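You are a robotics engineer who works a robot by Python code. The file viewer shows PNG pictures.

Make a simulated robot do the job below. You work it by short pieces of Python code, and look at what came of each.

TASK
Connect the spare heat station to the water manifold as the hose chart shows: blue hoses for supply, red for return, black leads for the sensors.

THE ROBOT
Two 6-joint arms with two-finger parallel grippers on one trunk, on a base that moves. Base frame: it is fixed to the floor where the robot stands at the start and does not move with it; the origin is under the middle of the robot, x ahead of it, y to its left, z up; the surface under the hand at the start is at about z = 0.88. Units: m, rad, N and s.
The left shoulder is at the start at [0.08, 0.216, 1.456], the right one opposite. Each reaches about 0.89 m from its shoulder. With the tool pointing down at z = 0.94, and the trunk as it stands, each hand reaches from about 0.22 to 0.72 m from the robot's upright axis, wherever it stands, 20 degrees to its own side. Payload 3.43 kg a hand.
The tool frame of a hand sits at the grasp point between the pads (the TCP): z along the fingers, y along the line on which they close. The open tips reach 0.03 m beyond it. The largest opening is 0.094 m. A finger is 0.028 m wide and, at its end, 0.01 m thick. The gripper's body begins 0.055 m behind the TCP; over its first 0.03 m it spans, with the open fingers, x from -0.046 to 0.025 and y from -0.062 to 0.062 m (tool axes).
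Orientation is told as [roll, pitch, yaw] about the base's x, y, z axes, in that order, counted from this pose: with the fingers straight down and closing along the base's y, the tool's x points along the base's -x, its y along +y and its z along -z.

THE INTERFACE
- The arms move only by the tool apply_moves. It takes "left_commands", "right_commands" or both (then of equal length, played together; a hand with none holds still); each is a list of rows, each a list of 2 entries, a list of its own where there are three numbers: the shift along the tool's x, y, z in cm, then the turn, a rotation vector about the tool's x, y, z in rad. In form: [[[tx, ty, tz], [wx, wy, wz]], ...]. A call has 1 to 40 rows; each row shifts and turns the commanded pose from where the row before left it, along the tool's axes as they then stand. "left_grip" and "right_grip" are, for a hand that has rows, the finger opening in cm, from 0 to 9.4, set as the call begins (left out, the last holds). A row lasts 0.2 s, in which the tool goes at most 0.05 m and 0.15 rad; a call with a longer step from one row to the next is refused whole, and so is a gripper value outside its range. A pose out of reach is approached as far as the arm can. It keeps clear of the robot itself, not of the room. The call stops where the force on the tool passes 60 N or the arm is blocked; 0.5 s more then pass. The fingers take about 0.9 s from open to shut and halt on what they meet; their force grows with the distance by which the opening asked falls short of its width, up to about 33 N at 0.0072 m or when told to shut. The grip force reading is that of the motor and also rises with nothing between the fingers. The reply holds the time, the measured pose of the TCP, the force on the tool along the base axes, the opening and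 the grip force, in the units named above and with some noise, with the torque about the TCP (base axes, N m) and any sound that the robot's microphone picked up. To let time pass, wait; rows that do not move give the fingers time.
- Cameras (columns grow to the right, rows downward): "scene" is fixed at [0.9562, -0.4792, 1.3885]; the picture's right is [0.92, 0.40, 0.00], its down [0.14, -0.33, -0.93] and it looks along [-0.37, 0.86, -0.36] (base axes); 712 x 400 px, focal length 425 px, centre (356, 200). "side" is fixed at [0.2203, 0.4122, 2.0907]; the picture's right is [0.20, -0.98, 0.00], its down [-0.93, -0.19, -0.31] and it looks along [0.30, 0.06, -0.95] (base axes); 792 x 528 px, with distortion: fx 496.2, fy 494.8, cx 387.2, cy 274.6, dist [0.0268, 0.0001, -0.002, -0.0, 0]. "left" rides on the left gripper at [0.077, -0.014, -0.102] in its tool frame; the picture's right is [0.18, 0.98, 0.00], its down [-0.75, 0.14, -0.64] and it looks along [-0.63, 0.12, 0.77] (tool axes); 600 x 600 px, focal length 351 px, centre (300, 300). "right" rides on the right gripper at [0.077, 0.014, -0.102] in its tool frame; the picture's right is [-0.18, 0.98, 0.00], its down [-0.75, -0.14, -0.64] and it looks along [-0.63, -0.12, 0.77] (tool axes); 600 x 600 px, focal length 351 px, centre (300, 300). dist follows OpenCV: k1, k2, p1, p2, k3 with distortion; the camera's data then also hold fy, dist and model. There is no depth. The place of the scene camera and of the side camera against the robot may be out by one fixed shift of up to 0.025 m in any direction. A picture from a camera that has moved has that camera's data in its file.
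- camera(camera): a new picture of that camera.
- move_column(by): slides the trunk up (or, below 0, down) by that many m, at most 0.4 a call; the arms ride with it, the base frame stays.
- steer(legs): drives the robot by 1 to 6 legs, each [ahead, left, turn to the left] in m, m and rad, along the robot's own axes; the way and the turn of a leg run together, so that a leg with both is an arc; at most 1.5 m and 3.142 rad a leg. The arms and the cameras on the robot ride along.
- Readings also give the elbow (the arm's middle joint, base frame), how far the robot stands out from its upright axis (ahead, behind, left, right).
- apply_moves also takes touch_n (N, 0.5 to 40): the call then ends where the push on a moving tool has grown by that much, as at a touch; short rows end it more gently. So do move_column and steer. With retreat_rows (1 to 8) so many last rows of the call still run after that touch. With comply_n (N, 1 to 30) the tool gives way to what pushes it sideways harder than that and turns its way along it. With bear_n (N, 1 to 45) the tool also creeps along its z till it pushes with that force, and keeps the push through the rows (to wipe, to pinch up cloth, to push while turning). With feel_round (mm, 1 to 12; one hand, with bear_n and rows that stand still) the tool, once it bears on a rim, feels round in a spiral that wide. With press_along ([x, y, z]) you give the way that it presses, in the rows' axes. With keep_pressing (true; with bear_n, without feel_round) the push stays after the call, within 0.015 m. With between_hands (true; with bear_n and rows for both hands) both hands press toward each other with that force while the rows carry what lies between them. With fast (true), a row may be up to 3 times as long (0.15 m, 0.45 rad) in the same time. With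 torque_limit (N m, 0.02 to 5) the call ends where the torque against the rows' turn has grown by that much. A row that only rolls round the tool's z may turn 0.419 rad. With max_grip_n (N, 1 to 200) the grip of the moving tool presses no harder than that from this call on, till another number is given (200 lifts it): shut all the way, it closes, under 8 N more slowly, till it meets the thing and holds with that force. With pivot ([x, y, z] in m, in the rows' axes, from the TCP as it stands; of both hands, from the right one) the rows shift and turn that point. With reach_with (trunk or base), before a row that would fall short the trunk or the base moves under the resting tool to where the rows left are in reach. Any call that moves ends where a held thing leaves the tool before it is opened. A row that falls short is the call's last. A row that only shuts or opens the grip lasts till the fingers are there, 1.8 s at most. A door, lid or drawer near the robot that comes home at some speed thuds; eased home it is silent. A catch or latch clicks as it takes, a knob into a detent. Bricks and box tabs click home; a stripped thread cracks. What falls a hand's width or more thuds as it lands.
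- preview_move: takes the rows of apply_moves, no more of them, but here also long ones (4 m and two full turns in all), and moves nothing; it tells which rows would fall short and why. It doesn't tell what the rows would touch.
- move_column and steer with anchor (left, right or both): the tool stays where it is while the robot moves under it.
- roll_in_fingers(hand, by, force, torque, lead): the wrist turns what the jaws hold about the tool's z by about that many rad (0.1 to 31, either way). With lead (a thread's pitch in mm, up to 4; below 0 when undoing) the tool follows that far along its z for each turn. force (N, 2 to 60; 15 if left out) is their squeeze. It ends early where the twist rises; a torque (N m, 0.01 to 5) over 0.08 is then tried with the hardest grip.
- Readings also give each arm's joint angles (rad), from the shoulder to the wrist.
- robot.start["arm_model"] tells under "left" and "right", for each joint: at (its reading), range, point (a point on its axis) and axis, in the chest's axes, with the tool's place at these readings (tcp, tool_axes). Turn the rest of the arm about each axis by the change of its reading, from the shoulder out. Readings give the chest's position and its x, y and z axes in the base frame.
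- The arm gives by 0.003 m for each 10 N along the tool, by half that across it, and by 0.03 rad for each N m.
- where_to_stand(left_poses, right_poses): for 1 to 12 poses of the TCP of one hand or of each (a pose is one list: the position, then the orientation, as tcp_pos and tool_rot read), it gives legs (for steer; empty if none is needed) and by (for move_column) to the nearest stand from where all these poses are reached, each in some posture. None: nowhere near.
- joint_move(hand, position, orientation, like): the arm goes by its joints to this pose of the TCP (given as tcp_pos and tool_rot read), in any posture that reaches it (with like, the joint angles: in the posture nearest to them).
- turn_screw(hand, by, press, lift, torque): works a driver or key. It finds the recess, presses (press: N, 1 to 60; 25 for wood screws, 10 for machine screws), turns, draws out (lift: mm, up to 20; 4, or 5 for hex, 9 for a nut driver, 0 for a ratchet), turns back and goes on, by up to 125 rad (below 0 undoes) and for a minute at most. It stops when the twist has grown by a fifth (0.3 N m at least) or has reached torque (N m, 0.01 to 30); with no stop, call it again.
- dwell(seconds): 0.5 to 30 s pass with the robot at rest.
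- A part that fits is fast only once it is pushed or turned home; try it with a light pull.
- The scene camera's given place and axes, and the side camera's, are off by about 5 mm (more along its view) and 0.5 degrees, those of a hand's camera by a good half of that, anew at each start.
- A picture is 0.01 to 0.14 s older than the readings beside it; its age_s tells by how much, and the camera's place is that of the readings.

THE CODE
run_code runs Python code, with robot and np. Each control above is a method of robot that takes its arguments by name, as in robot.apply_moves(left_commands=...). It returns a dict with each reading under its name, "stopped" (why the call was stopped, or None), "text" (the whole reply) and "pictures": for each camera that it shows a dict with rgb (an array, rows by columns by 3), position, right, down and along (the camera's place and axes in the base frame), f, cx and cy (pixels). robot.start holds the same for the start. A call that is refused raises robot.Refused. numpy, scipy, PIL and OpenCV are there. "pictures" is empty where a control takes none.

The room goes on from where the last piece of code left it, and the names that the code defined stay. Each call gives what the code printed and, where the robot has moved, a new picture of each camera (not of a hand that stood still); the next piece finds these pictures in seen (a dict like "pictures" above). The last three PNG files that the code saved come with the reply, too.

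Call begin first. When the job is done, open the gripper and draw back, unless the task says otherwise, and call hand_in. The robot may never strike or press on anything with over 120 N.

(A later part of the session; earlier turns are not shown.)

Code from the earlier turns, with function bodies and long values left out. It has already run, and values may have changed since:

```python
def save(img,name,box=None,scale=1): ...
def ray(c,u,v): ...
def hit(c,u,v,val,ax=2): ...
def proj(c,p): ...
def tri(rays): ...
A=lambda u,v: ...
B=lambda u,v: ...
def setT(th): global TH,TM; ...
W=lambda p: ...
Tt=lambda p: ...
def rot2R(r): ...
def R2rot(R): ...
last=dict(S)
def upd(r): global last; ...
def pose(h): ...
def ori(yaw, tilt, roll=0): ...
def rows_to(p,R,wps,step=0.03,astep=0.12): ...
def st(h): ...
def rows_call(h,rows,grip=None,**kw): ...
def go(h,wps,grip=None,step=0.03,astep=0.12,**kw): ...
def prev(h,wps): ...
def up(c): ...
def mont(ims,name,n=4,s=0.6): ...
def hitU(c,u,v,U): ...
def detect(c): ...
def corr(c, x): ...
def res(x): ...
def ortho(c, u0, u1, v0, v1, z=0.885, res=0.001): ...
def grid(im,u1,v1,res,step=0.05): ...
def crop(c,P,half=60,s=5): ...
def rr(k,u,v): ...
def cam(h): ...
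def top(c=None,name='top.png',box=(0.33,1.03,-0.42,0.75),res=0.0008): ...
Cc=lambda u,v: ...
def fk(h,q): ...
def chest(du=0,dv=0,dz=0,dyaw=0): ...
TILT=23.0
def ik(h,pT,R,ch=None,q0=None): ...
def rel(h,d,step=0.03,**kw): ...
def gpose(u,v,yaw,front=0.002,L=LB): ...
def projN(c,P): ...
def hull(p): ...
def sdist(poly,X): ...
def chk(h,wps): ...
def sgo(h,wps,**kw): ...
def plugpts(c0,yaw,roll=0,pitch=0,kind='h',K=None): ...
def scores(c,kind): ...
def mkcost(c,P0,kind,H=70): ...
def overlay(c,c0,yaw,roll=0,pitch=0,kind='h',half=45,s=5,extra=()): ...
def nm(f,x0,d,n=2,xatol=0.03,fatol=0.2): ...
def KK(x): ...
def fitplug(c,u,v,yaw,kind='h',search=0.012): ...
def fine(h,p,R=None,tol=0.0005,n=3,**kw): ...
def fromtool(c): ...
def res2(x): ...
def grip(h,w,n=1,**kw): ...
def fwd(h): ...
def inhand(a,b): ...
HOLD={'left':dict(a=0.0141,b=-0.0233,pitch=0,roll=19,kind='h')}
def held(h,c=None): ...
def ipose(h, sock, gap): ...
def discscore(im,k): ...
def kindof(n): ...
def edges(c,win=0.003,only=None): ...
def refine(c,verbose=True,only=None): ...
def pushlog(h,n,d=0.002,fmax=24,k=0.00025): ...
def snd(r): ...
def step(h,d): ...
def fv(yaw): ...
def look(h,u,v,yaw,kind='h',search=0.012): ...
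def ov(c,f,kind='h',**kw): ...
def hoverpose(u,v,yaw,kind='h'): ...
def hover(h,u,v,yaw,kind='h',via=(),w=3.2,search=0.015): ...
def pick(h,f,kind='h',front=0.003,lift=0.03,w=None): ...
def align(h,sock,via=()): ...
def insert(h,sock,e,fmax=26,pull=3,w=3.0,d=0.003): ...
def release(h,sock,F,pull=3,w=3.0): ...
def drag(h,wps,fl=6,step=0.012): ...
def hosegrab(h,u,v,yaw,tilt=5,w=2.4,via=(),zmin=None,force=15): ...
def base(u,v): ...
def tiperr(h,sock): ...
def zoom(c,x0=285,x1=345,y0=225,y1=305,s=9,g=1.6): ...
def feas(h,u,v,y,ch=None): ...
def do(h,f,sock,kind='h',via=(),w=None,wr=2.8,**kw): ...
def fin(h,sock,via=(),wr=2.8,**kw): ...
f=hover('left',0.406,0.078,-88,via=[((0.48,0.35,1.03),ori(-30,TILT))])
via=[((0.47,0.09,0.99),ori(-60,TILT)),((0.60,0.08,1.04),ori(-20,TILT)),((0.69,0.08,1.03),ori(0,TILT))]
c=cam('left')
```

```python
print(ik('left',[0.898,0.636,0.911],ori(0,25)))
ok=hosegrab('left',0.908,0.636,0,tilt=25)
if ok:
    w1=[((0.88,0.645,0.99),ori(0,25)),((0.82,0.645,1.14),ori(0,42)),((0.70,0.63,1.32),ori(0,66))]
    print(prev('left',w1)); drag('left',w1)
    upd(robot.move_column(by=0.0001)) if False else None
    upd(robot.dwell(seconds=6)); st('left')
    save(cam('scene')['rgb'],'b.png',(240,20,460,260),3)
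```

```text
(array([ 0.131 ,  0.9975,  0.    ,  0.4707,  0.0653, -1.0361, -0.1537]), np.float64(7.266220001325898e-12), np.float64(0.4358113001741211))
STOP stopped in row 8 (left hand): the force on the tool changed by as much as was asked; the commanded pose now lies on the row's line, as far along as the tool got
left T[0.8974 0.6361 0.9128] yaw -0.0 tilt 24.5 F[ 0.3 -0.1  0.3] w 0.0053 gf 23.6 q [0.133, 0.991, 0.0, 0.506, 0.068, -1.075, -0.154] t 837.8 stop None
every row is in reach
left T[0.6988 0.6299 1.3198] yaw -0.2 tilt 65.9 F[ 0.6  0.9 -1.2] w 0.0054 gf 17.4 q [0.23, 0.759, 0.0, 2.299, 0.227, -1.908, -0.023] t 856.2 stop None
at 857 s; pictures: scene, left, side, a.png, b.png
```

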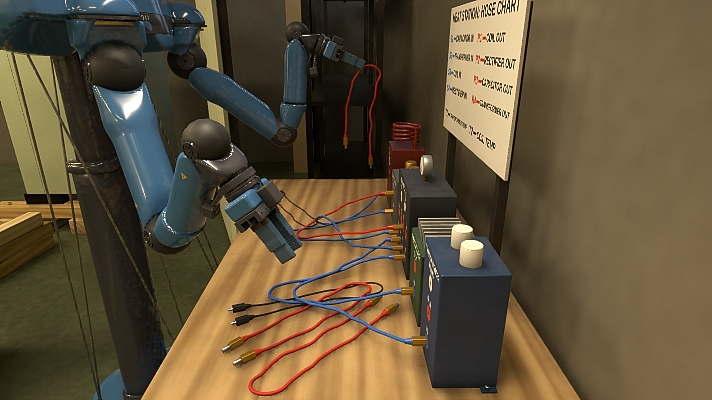

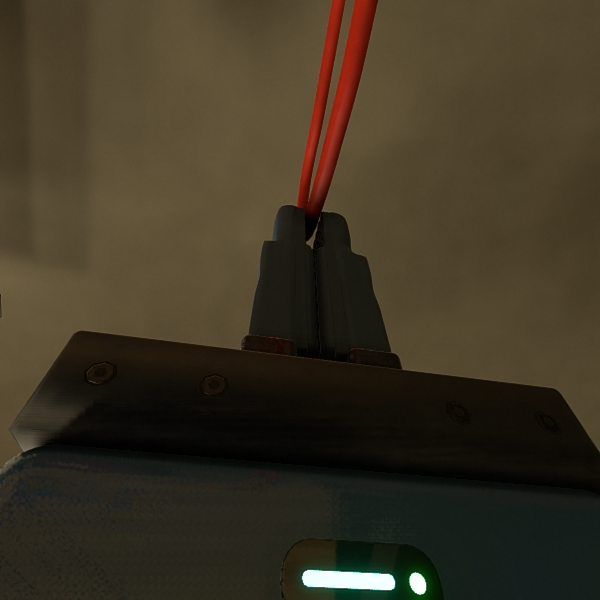

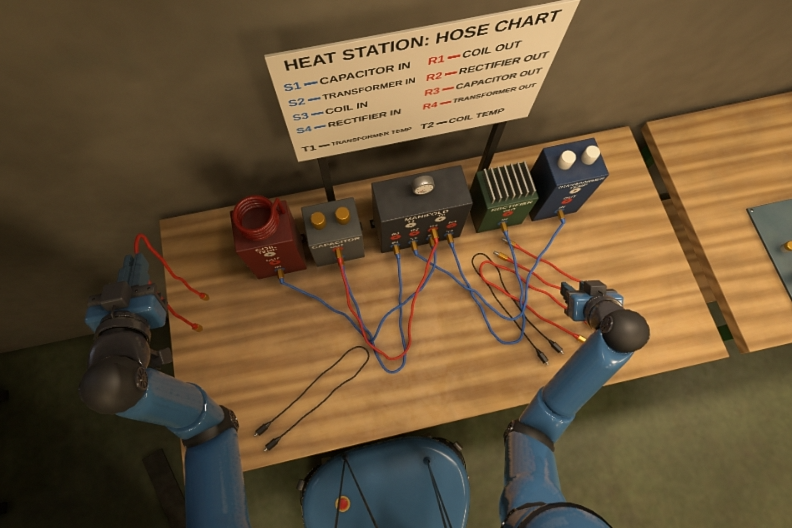

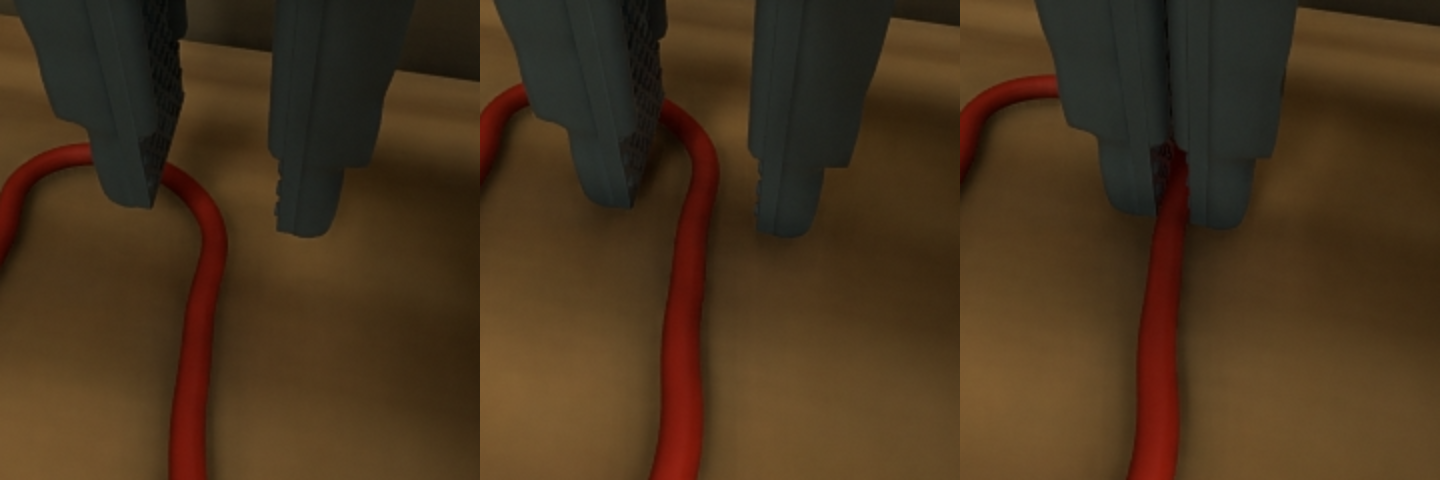

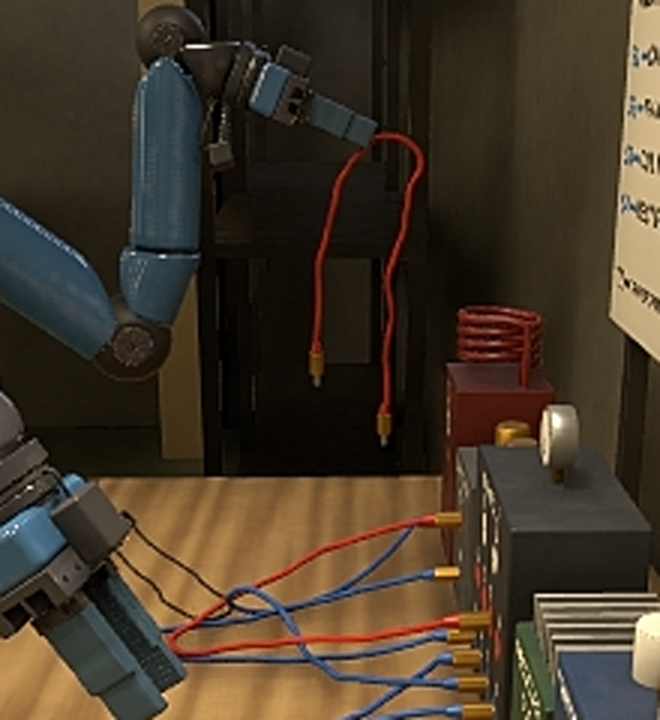

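```python
r=upd(robot.move_column(by=0.11,anchor='left')); print(r['stopped'])
r=upd(robot.steer(legs=[[-0.03,-0.16,0.004]],anchor='left')); print(r['stopped'],Tt([*last['robot x, y, heading'][:2],0])); st('left')
w1=[((0.61,0.64,1.28),ori(0,62))]
w2=[((0.61,0.64,1.225),ori(0,55)),((0.615,0.60,1.16),ori(0,48)),((0.62,0.52,1.07),ori(0,38)),((0.625,0.45,0.99),ori(0,30)),((0.63,0.41,0.945),ori(0,25)),((0.63,0.385,0.93),ori(0,25))]
print(prev('left',w1+w2))
sgo('left',w1,step=0.005,astep=0.03); upd(robot.dwell(seconds=6))
sgo('left',w2,step=0.012,astep=0.05); st('left')
grip('left',2.4,max_grip_n=200); rel('left',[0,0,0.08],step=0.02)
sgo('left',[((0.55,0.55,1.08),ori(0,TILT)),((0.46,0.80,1.08),ori(20,30))])
top()
```

```text
None
None [0.0739 0.1779 0.    ]
left T[0.6993 0.6312 1.3192] yaw 0.1 tilt 65.9 F[ 0.2  0.2 -0.5] w 0.0054 gf 17.3 q [0.574, 0.585, 0.0, 1.99, 0.524, -1.503, -0.298] t 864.2 stop None
every row is in reach
left T[0.628  0.3843 0.9301] yaw -0.1 tilt 24.7 F[-0.1  0.3  0. ] w 0.0054 gf 16.6 q [-0.03, 0.103, 0.0, 1.696, -0.01, -1.367, 0.021] t 884.7 stop None
at 891 s; pictures: scene, right, left, side, top.png
```

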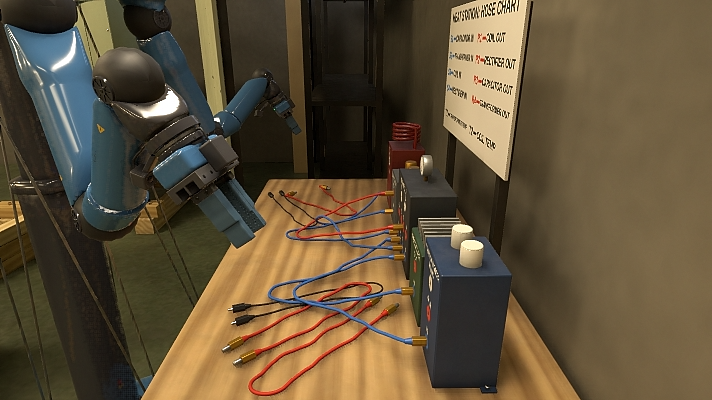

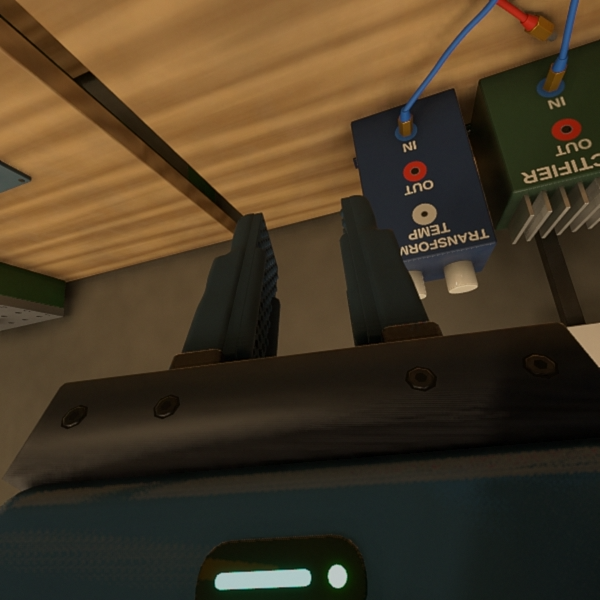

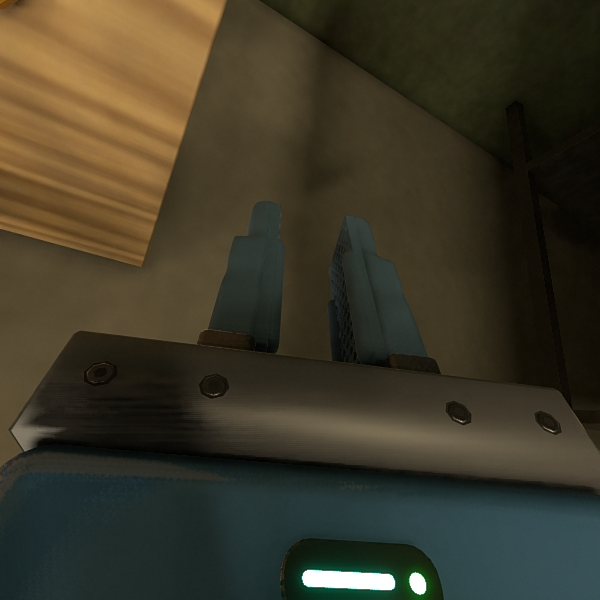

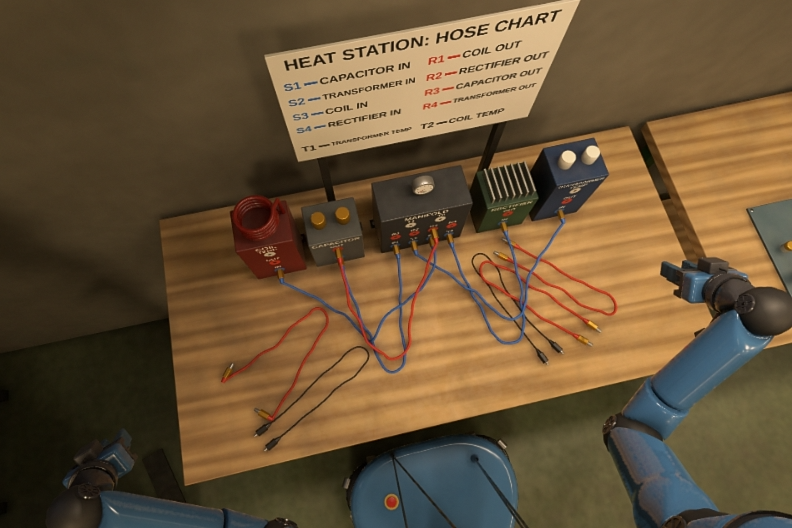

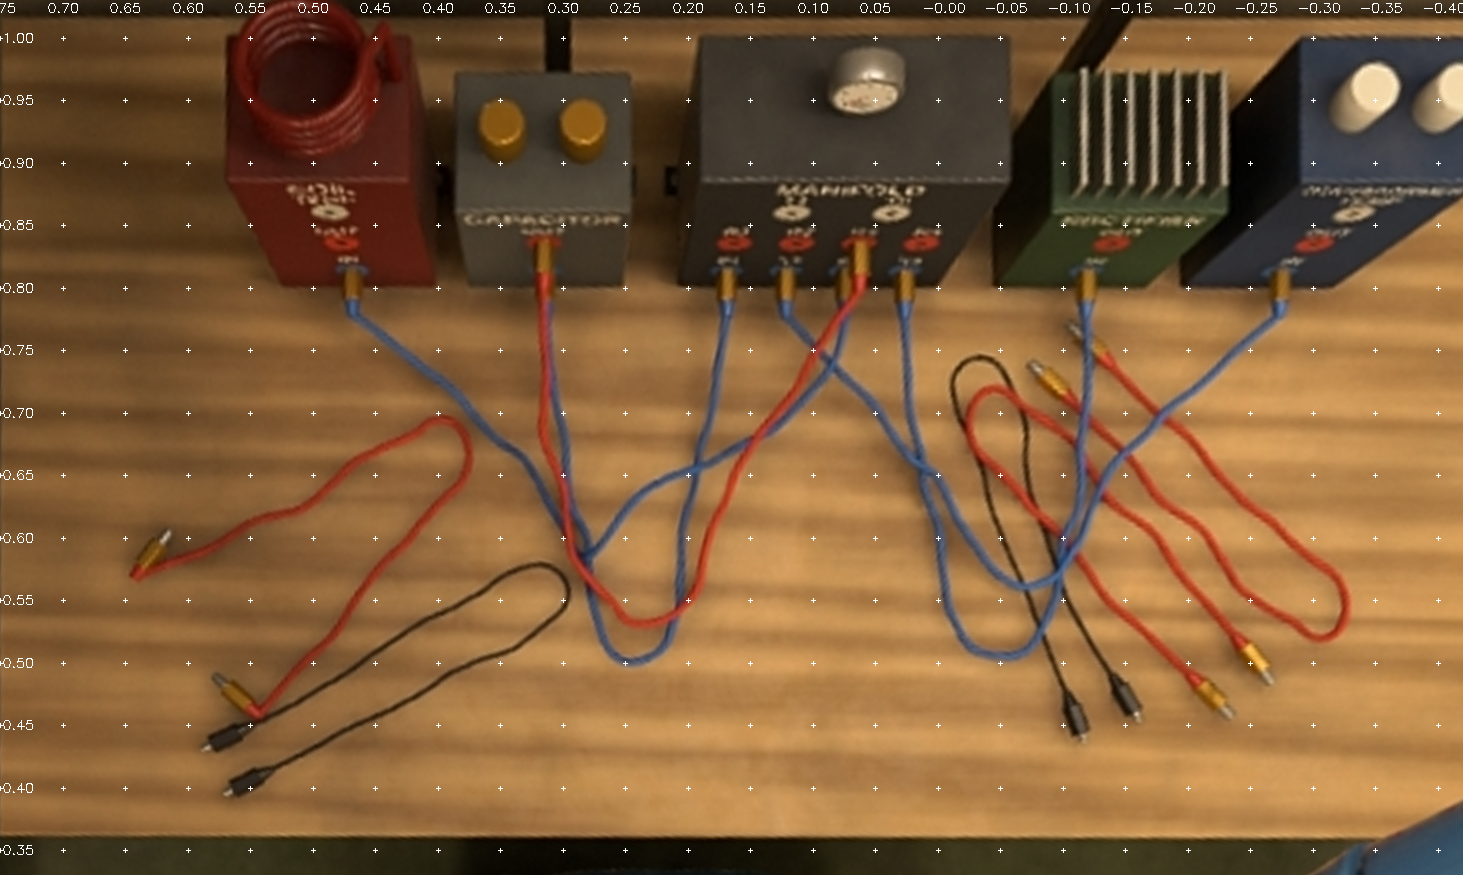

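```python
ok=hosegrab('left',0.663,0.377,0,tilt=8,w=2.0,via=[((0.58,0.50,1.03),ori(0,15))])
if ok:
    drag('left',[((0.67,0.365,0.96),ori(0,8)),((0.70,0.275,0.97),ori(0,8)),((0.70,0.265,0.935),ori(0,8))])
    grip('left',2.0,max_grip_n=200); rel('left',[0,0,0.09],step=0.02)
    sgo('left',[((0.58,0.52,1.08),ori(0,TILT)),((0.46,0.80,1.08),ori(20,30))])
    top(box=(0.33,0.85,0.0,0.75),res=0.0007)
```

```text
STOP stopped in row 8 (left hand): the force on the tool changed by as much as was asked; the commanded pose now lies on the row's line, as far along as the tool got
left T[0.6607 0.3752 0.9132] yaw -0.1 tilt 7.8 F[-0.2 -0.2  1.5] w 0.0053 gf 32.9 q [-0.042, 0.36, 0.0, 1.342, -0.005, -1.566, 0.033] t 900.4 stop None
[0.6991 0.2716 0.9522] [0.3 3.5 0.5] 0.0054 []
[0.6997 0.2666 0.935 ] [1.  2.6 2. ] 0.0054 []
SHORT 0.004182199379205208 time_s: 912.7
left_tcp_pos: [0.0968, 0.9201, 1.0809]
left_tool_rot: [0.003, -0.524, 0.76]
left_force: [-0.1, -0.7, 0.0]
left_moment: [0.02, 0.0, -0.03]
left_width: 0.0204
left_gripper_force: 0.0
left_joint angles: [1.04, 0.325, 0.0, 1.862, 0.335, -1.758, -0.569]
left_elbow: [-0.0074, 0.5694, 1.1042]
right_tcp_pos: [0.6209, -0.0772, 1.1699]
right_tool_rot: [0.0, -0.613, 0.249]
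right_force: [0.5, -0
at 913 s; pictures: scene, left, side, a.png, top.png
```

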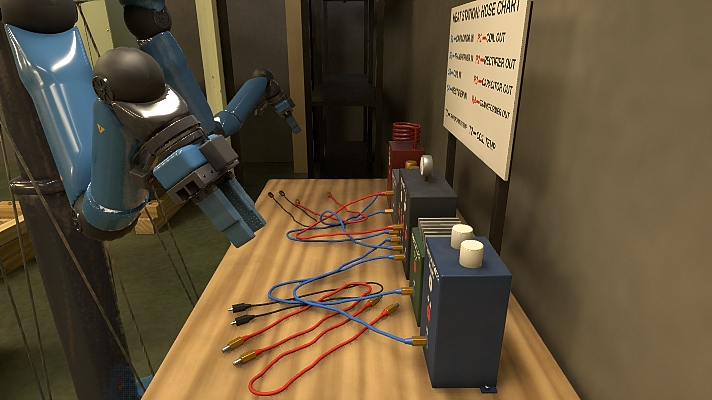

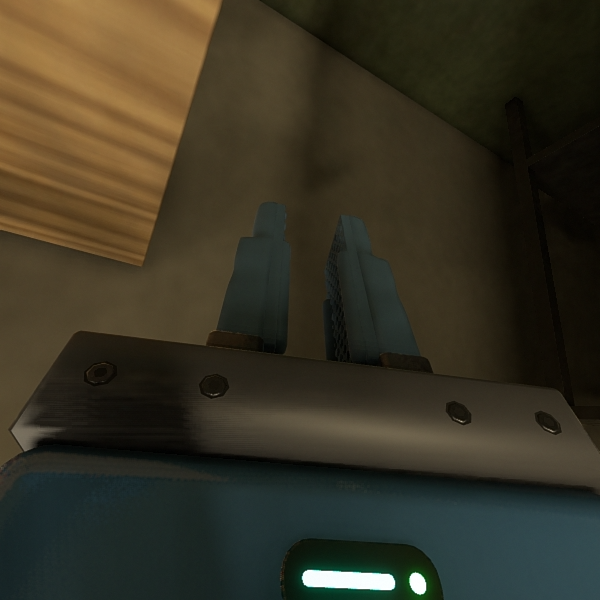

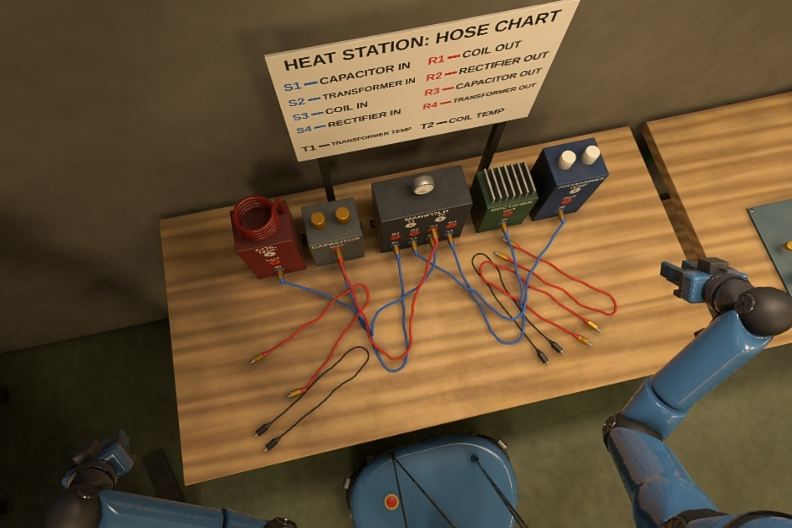

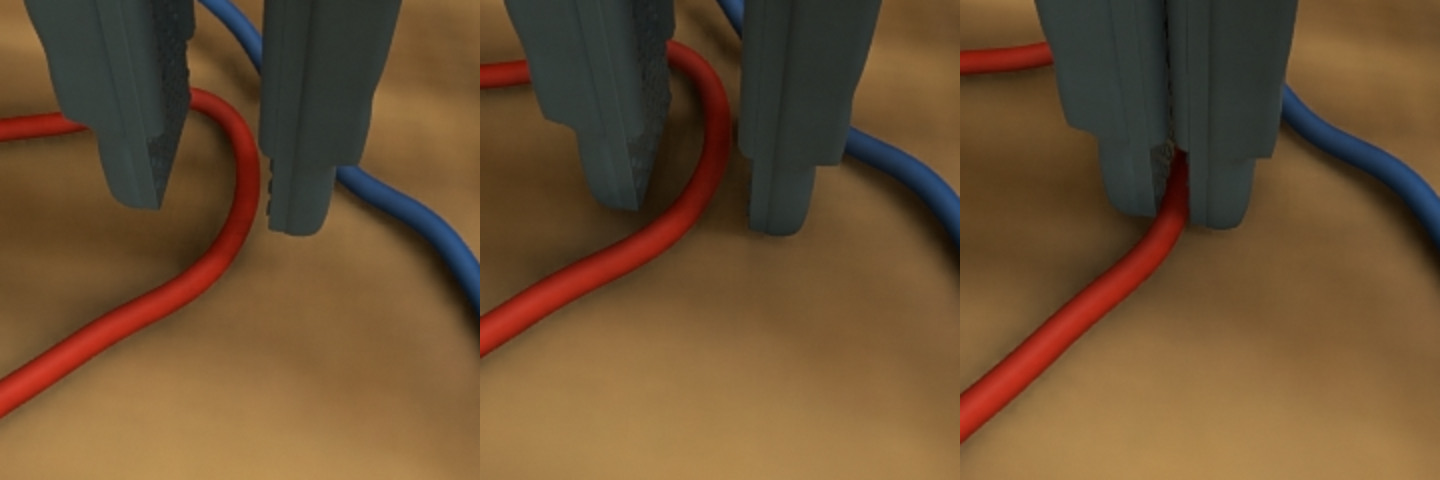

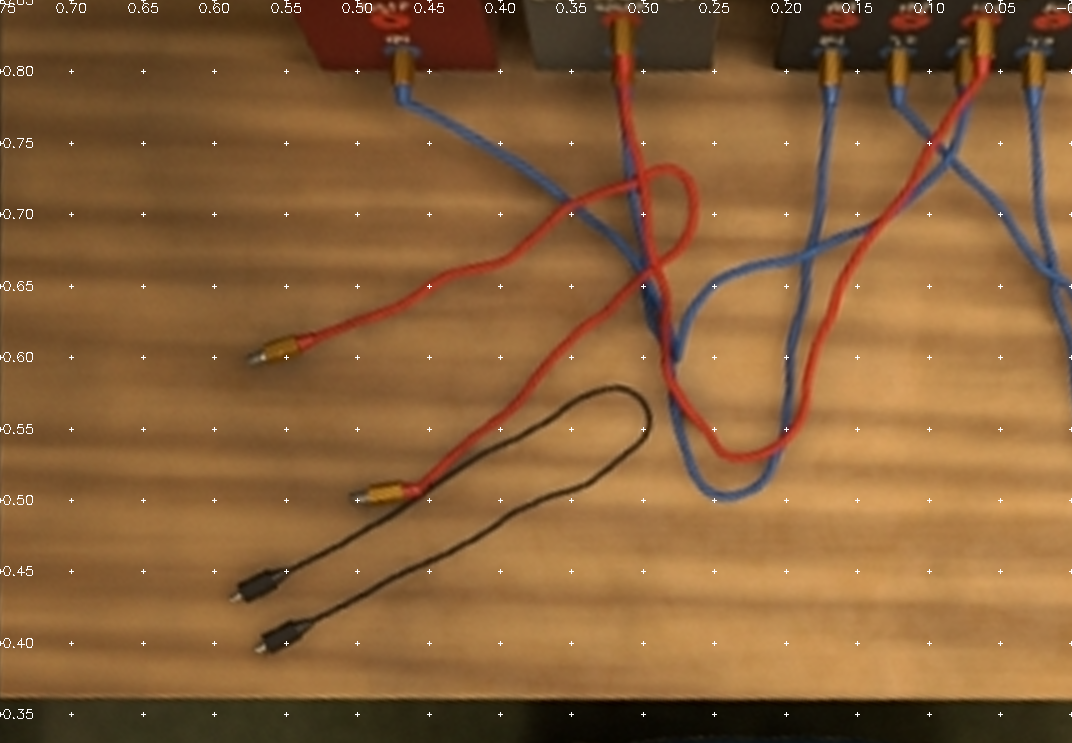

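```python
base(0.08,0.10)
f=hover('left',0.605,0.553,108,via=[((0.58,0.54,1.04),ori(70,TILT))])
via=[((0.61,0.54,1.0),ori(70,TILT)),((0.62,0.52,1.19),ori(25,45)),((0.64,0.30,1.19),ori(0,45)),((0.69,0.18,1.07),ori(0,28))]
print(prev('left',via))
if do('left',f,'R1',via=via):
    sgo('left',[((0.66,0.30,1.10),ori(0,TILT)),((0.46,0.72,1.08),ori(30,30))]); top(box=(0.33,0.85,0.0,0.75),res=0.0007)
```

```text
base [0.0815 0.1002 0.    ] 0.428 None []
SHORT 0.005227821608933619 time_s: 917.6
left_tcp_pos: [0.3511, 0.7277, 0.9627]
left_tool_rot: [0.003, -0.398, 2.308]
left_force: [0.0, 0.4, -0.3]
left_moment: [0.0, -0.01, -0.02]
left_width: 0.0313
left_gripper_force: 0.0
left_joint angles: [0.255, 0.429, 0.0, 1.349, -0.405, -1.785, 1.541]
left_elbow: [0.1607, 0.4678, 1.1232]
right_tcp_pos: [0.658, -0.1453, 1.1695]
right_tool_rot: [-0.001, -0.611, 0.249]
right_force: [0.1,
left T[0.6176 0.5209 0.9627] yaw 108.2 tilt 22.8 F[ 0.2  0.4 -0.3] w 0.0313 gf 0.0 q [0.255, 0.429, 0.0, 1.349, -0.405, -1.785, 1.541] t 917.6 stop None
fit [    0.6065     0.5493   108.4941    28.9841 -1123.8465]
every row is in reach
fit [    0.6053     0.55     108.8184   -29.8974 -1466.6197]
STOP stopped in row 8 (left hand): the force on the tool changed by as much as was asked; the commanded pose now lies on the row's line, as far along as the tool got
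touch z 0.9133
front margin mm 3.3 lateral 0.8 b -22.9 yaw 108.8
left T[0.6127 0.5343 0.9446] yaw 108.7 tilt 23.1 F[-0.3 -0.1  0.2] w 0.0142 gf 32.2 q [0.281, 0.426, 0.0, 1.293, -0.408, -1.723, 1.546] t 925.1 stop None
left T[0.7421 0.173  1.0026] yaw -0.0 tilt 23.0 F[ 0.4 -0.2 -0.2] w 0.0142 gf 32.9 q [-0.279, 0.51, 0.0, 1.342, -0.106, -1.463, 0.262] t 935.8 stop None
refine [0.79 0.72 0.13] [-0.25 -0.62  0.34  0.04] {'R1': 12, 'S2': 29, 'R2': 46, 'S3': 22, 'R3': 26, 'S4': 25, 'R4': 29, 'T2': 23, 'capI': 31, 'capO': 32} rms 0.35
tip-socket mm [-19.37   0.25   2.08] yaw -0.1 pitch -0.0 True
refine [-0.54  0.64 -0.19] [ 0.61 -0.54 -0.09  0.05] {'S1': 10, 'R1': 14, 'S2': 29, 'R2': 46, 'S3': 24, 'R3': 26, 'S4': 26, 'R4': 21, 'T2': 20, 'capI': 30, 'capO': 31} rms 0.56
tip-socket mm [-5.49 -1.03 -1.01] yaw -0.1 pitch 0.0 True
[0.7586 0.1716 1.0001] [ 0.1  0.1 -0.2] [ 0.01 -0.04  0.02] 0.0142 []
  depth -0.8 [-1.5 -0.9  0.6] []
  depth 0.9 [-3.4 -1.1  0.6] []
  depth 2.7 [-3.8  0.   1. ] []
  depth 5.7 [-6.5  0.3  1.6] []
  depth 6.1 [-11.4  -0.7  -0.5] []
  depth 9.8 [-11.4  -0.5   0.3] ['heard: snap']
[0.7713 0.1721 1.0007] [ 0.8 -1.6 -1.8] [-0.02  0.03 -0.08] 0.0142 []
[0.7711 0.1722 1.0007] [ 5.4 -2.6 -1.2] [-0.06 -0.07 -0.08] 0.0142 []
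pull [ 5.4 -2.6 -1.2] moved mm -0.4
[0.7712 0.1722 1.0008] [ 2.2 -2.3 -1.1] [-0.04  0.03 -0.08] 0.0142 []
['capI', 'S1', 'recI', 'S4', 'S2', 'trI', 'coilI', 'S3', 'capO', 'R3', 'R1']
at 957 s; pictures: scene, right, left, side, b.png, c.png, top.png
```

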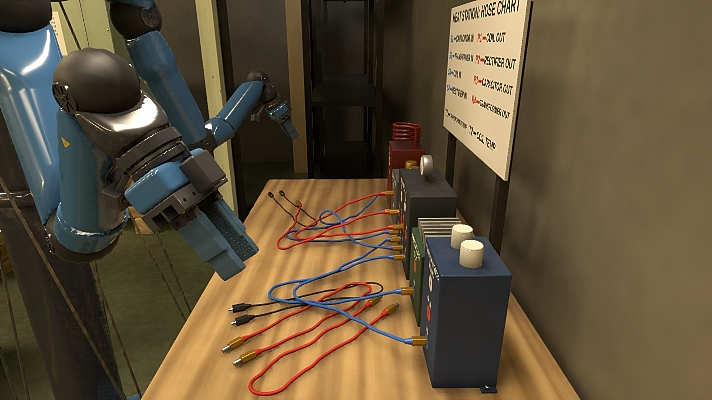

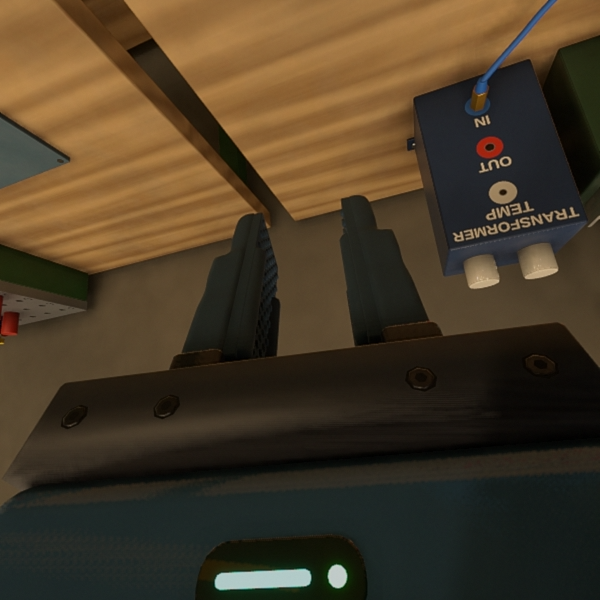

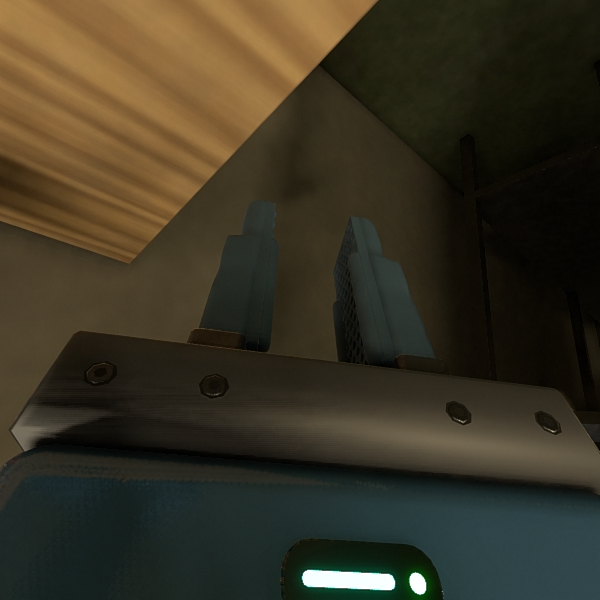

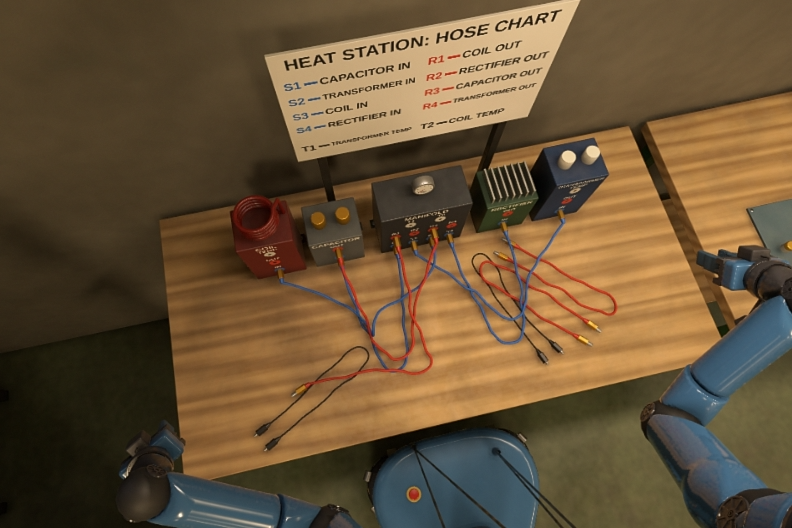

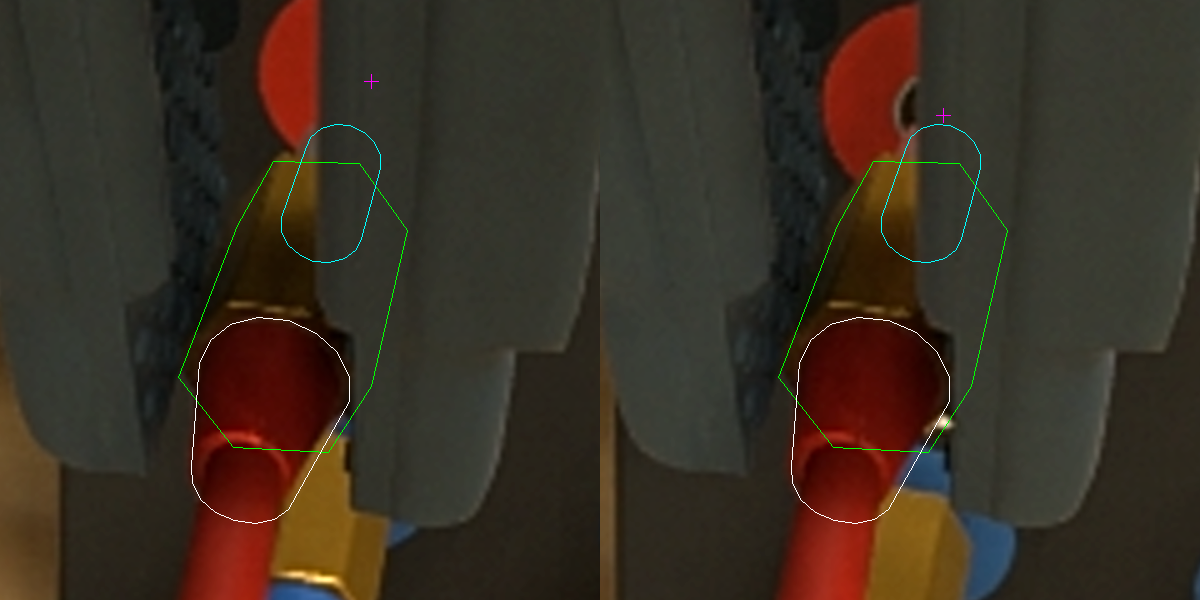

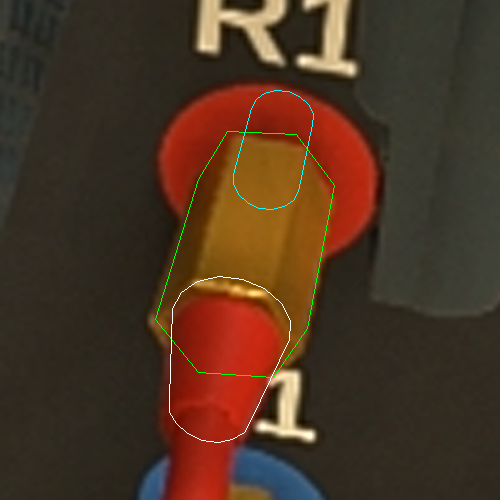

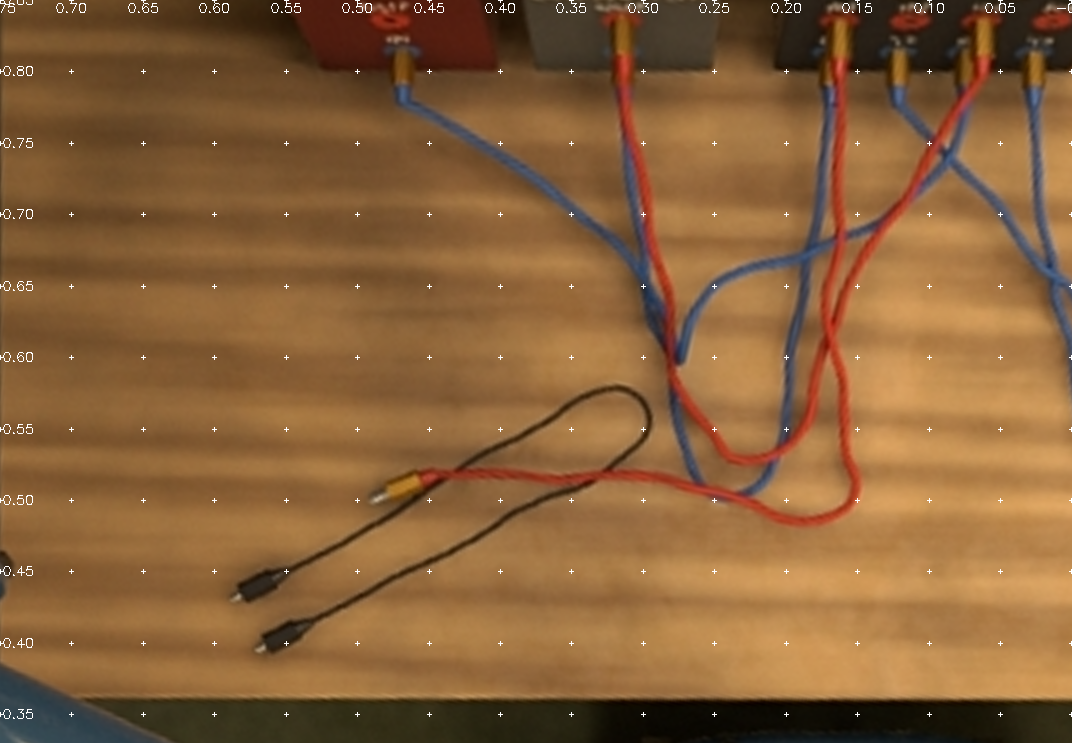

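```python
ok=hosegrab('left',0.517,0.392,88,tilt=10,w=1.8,via=[((0.52,0.42,1.02),ori(60,18))])
if ok:
    drag('left',[((0.53,0.39,0.975),ori(88,12)),((0.63,0.43,0.975),ori(70,12)),((0.635,0.41,0.93),ori(70,12)),((0.635,0.385,0.918),ori(70,10))])
    grip('left',2.0,max_grip_n=200); rel('left',[0,0,0.08],step=0.02)
    sgo('left',[((0.55,0.55,1.06),ori(40,TILT)),((0.46,0.72,1.08),ori(30,30))])
    top(box=(0.33,0.85,0.0,0.75),res=0.0007)
```

```text
STOP stopped in row 8 (left hand): the force on the tool changed by as much as was asked; the commanded pose now lies on the row's line, as far along as the tool got
left T[0.5168 0.3881 0.9142] yaw 88.2 tilt 10.0 F[0.8 0.2 0.6] w 0.0051 gf 32.9 q [0.099, 0.024, 0.0, 1.794, -0.18, -1.799, 1.389] t 965.5 stop None
at 979 s; pictures: scene, left, side, a.png, top.png
```

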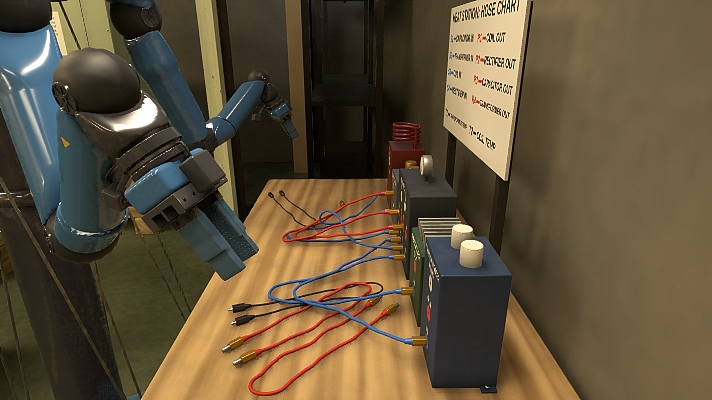

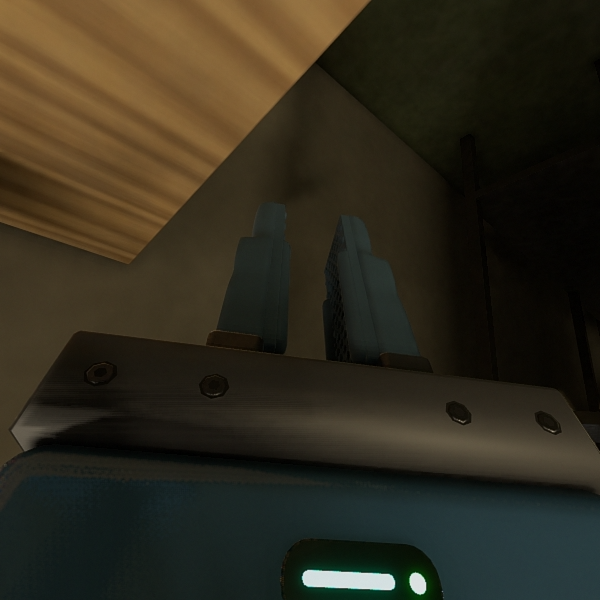

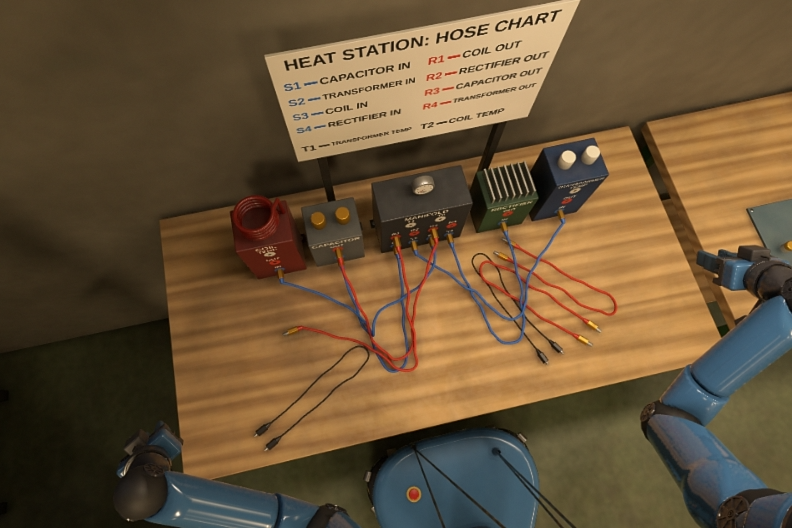

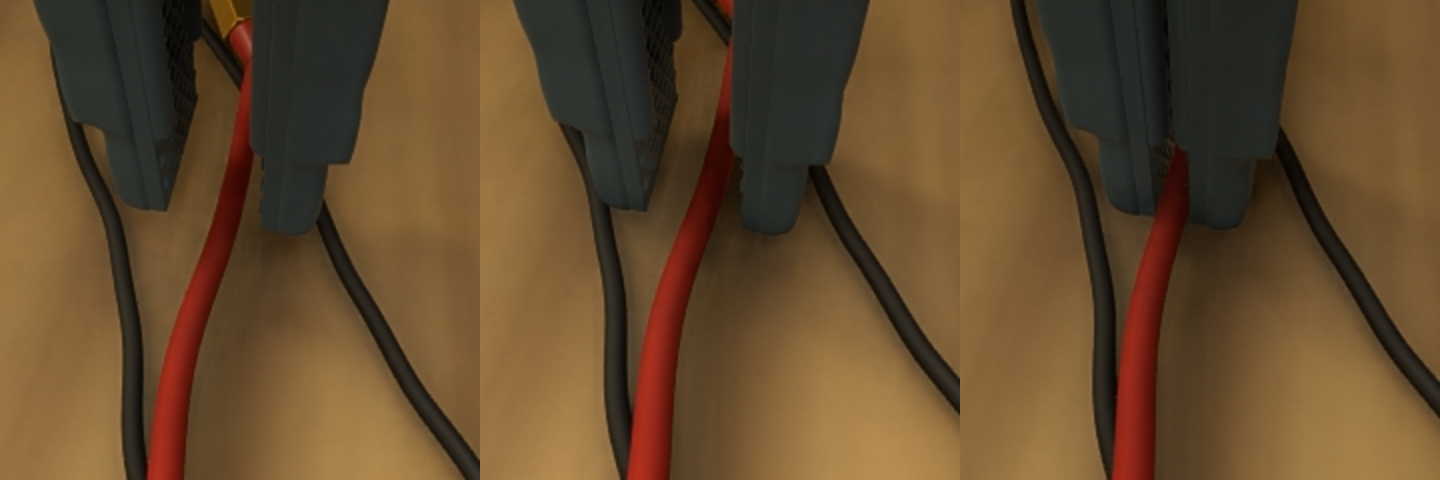

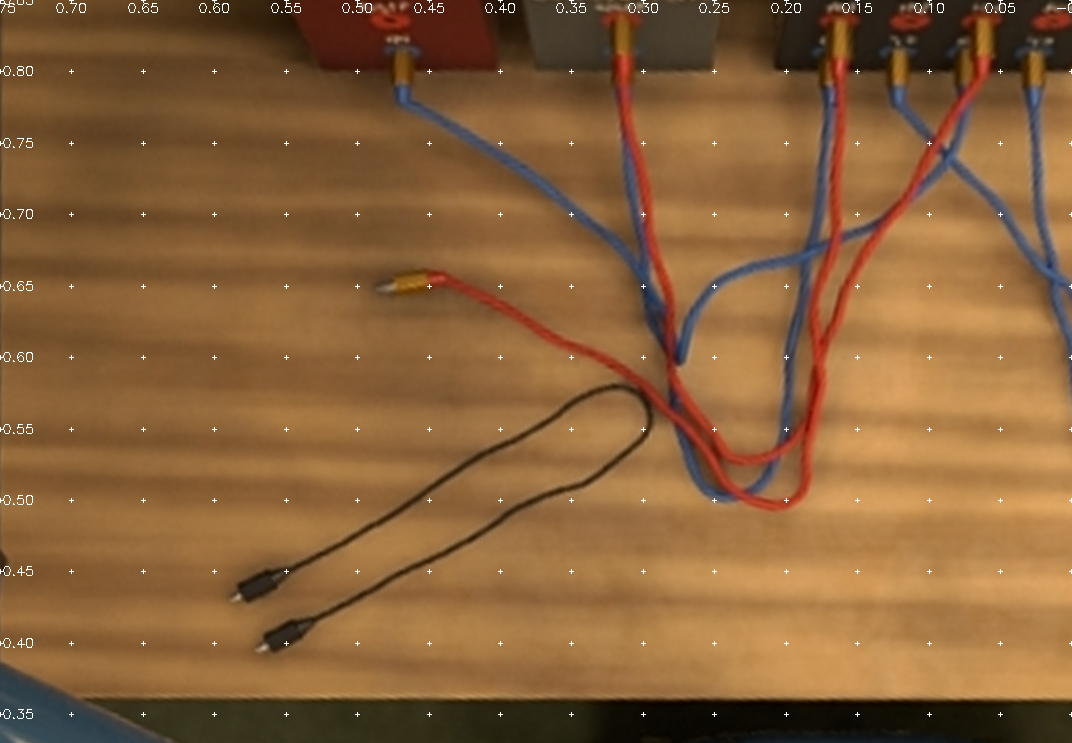

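```python
f=hover('left',0.652,0.462,100,via=[((0.62,0.47,1.04),ori(70,TILT))])
via=[((0.66,0.46,1.0),ori(60,TILT)),((0.69,0.465,1.03),ori(10,TILT))]
if do('left',f,'coilO',via=via):
    sgo('left',[((0.66,0.50,1.09),ori(10,TILT)),((0.46,0.72,1.08),ori(30,30))]); top()
```

```text
left T[0.6564 0.4234 0.962 ] yaw 100.1 tilt 23.5 F[-0.3 -0.3  0.4] w 0.0313 gf 0.2 q [0.047, 0.469, 0.0, 1.278, -0.417, -1.785, 1.609] t 982.4 stop None
fit [    0.6534     0.4586    99.2427    19.5714 -1015.8472]
fit [    0.6533     0.4592    98.6803    28.9796 -1389.3307]
STOP stopped in row 10 (left hand): the force on the tool changed by as much as was asked; the commanded pose now lies on the row's line, as far along as the tool got
touch z 0.913
front margin mm 1.2 lateral 1.2 b -23.0 yaw 98.9
left T[0.6568 0.4462 0.9438] yaw 99.0 tilt 23.3 F[ 0.2 -0.2 -0.7] w 0.0144 gf 32.2 q [0.094, 0.466, 0.0, 1.23, -0.408, -1.709, 1.573] t 991.1 stop None
left T[0.7451 0.4626 0.9989] yaw -0.1 tilt 23.3 F[ 0.4 -0.5 -0.2] w 0.0144 gf 32.9 q [0.278, 0.52, 0.0, 1.316, 0.115, -1.447, -0.278] t 996.0 stop None
refine [0.28 0.43 0.55] [-0.37  0.22  0.13 -0.  ] {'coilO': 15, 'capI': 24} rms 0.4
tip-socket mm [-19.09  -2.1   -0.6 ] yaw -0.1 pitch 0.2 True
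refine [-0.39  0.03 -0.03] [ 0.13 -0.39  0.7   0.08] {'coilI': 18, 'capI': 13, 'coilT': 1} rms 1.22
tip-socket mm [-4.43  0.03  0.43] yaw -0.1 pitch 0.2 True
[0.7607 0.4641 1.0005] [-0.5  0.1 -0.2] [-0.01  0.04  0.03] 0.0144 []
  depth -2.1 [-6.8 -1.1  0.5] []
  depth -2.3 [-12.5  -0.8   1.4] []
NOT SEATED
at 1001 s; pictures: scene, left, side, a.png, b.png
```

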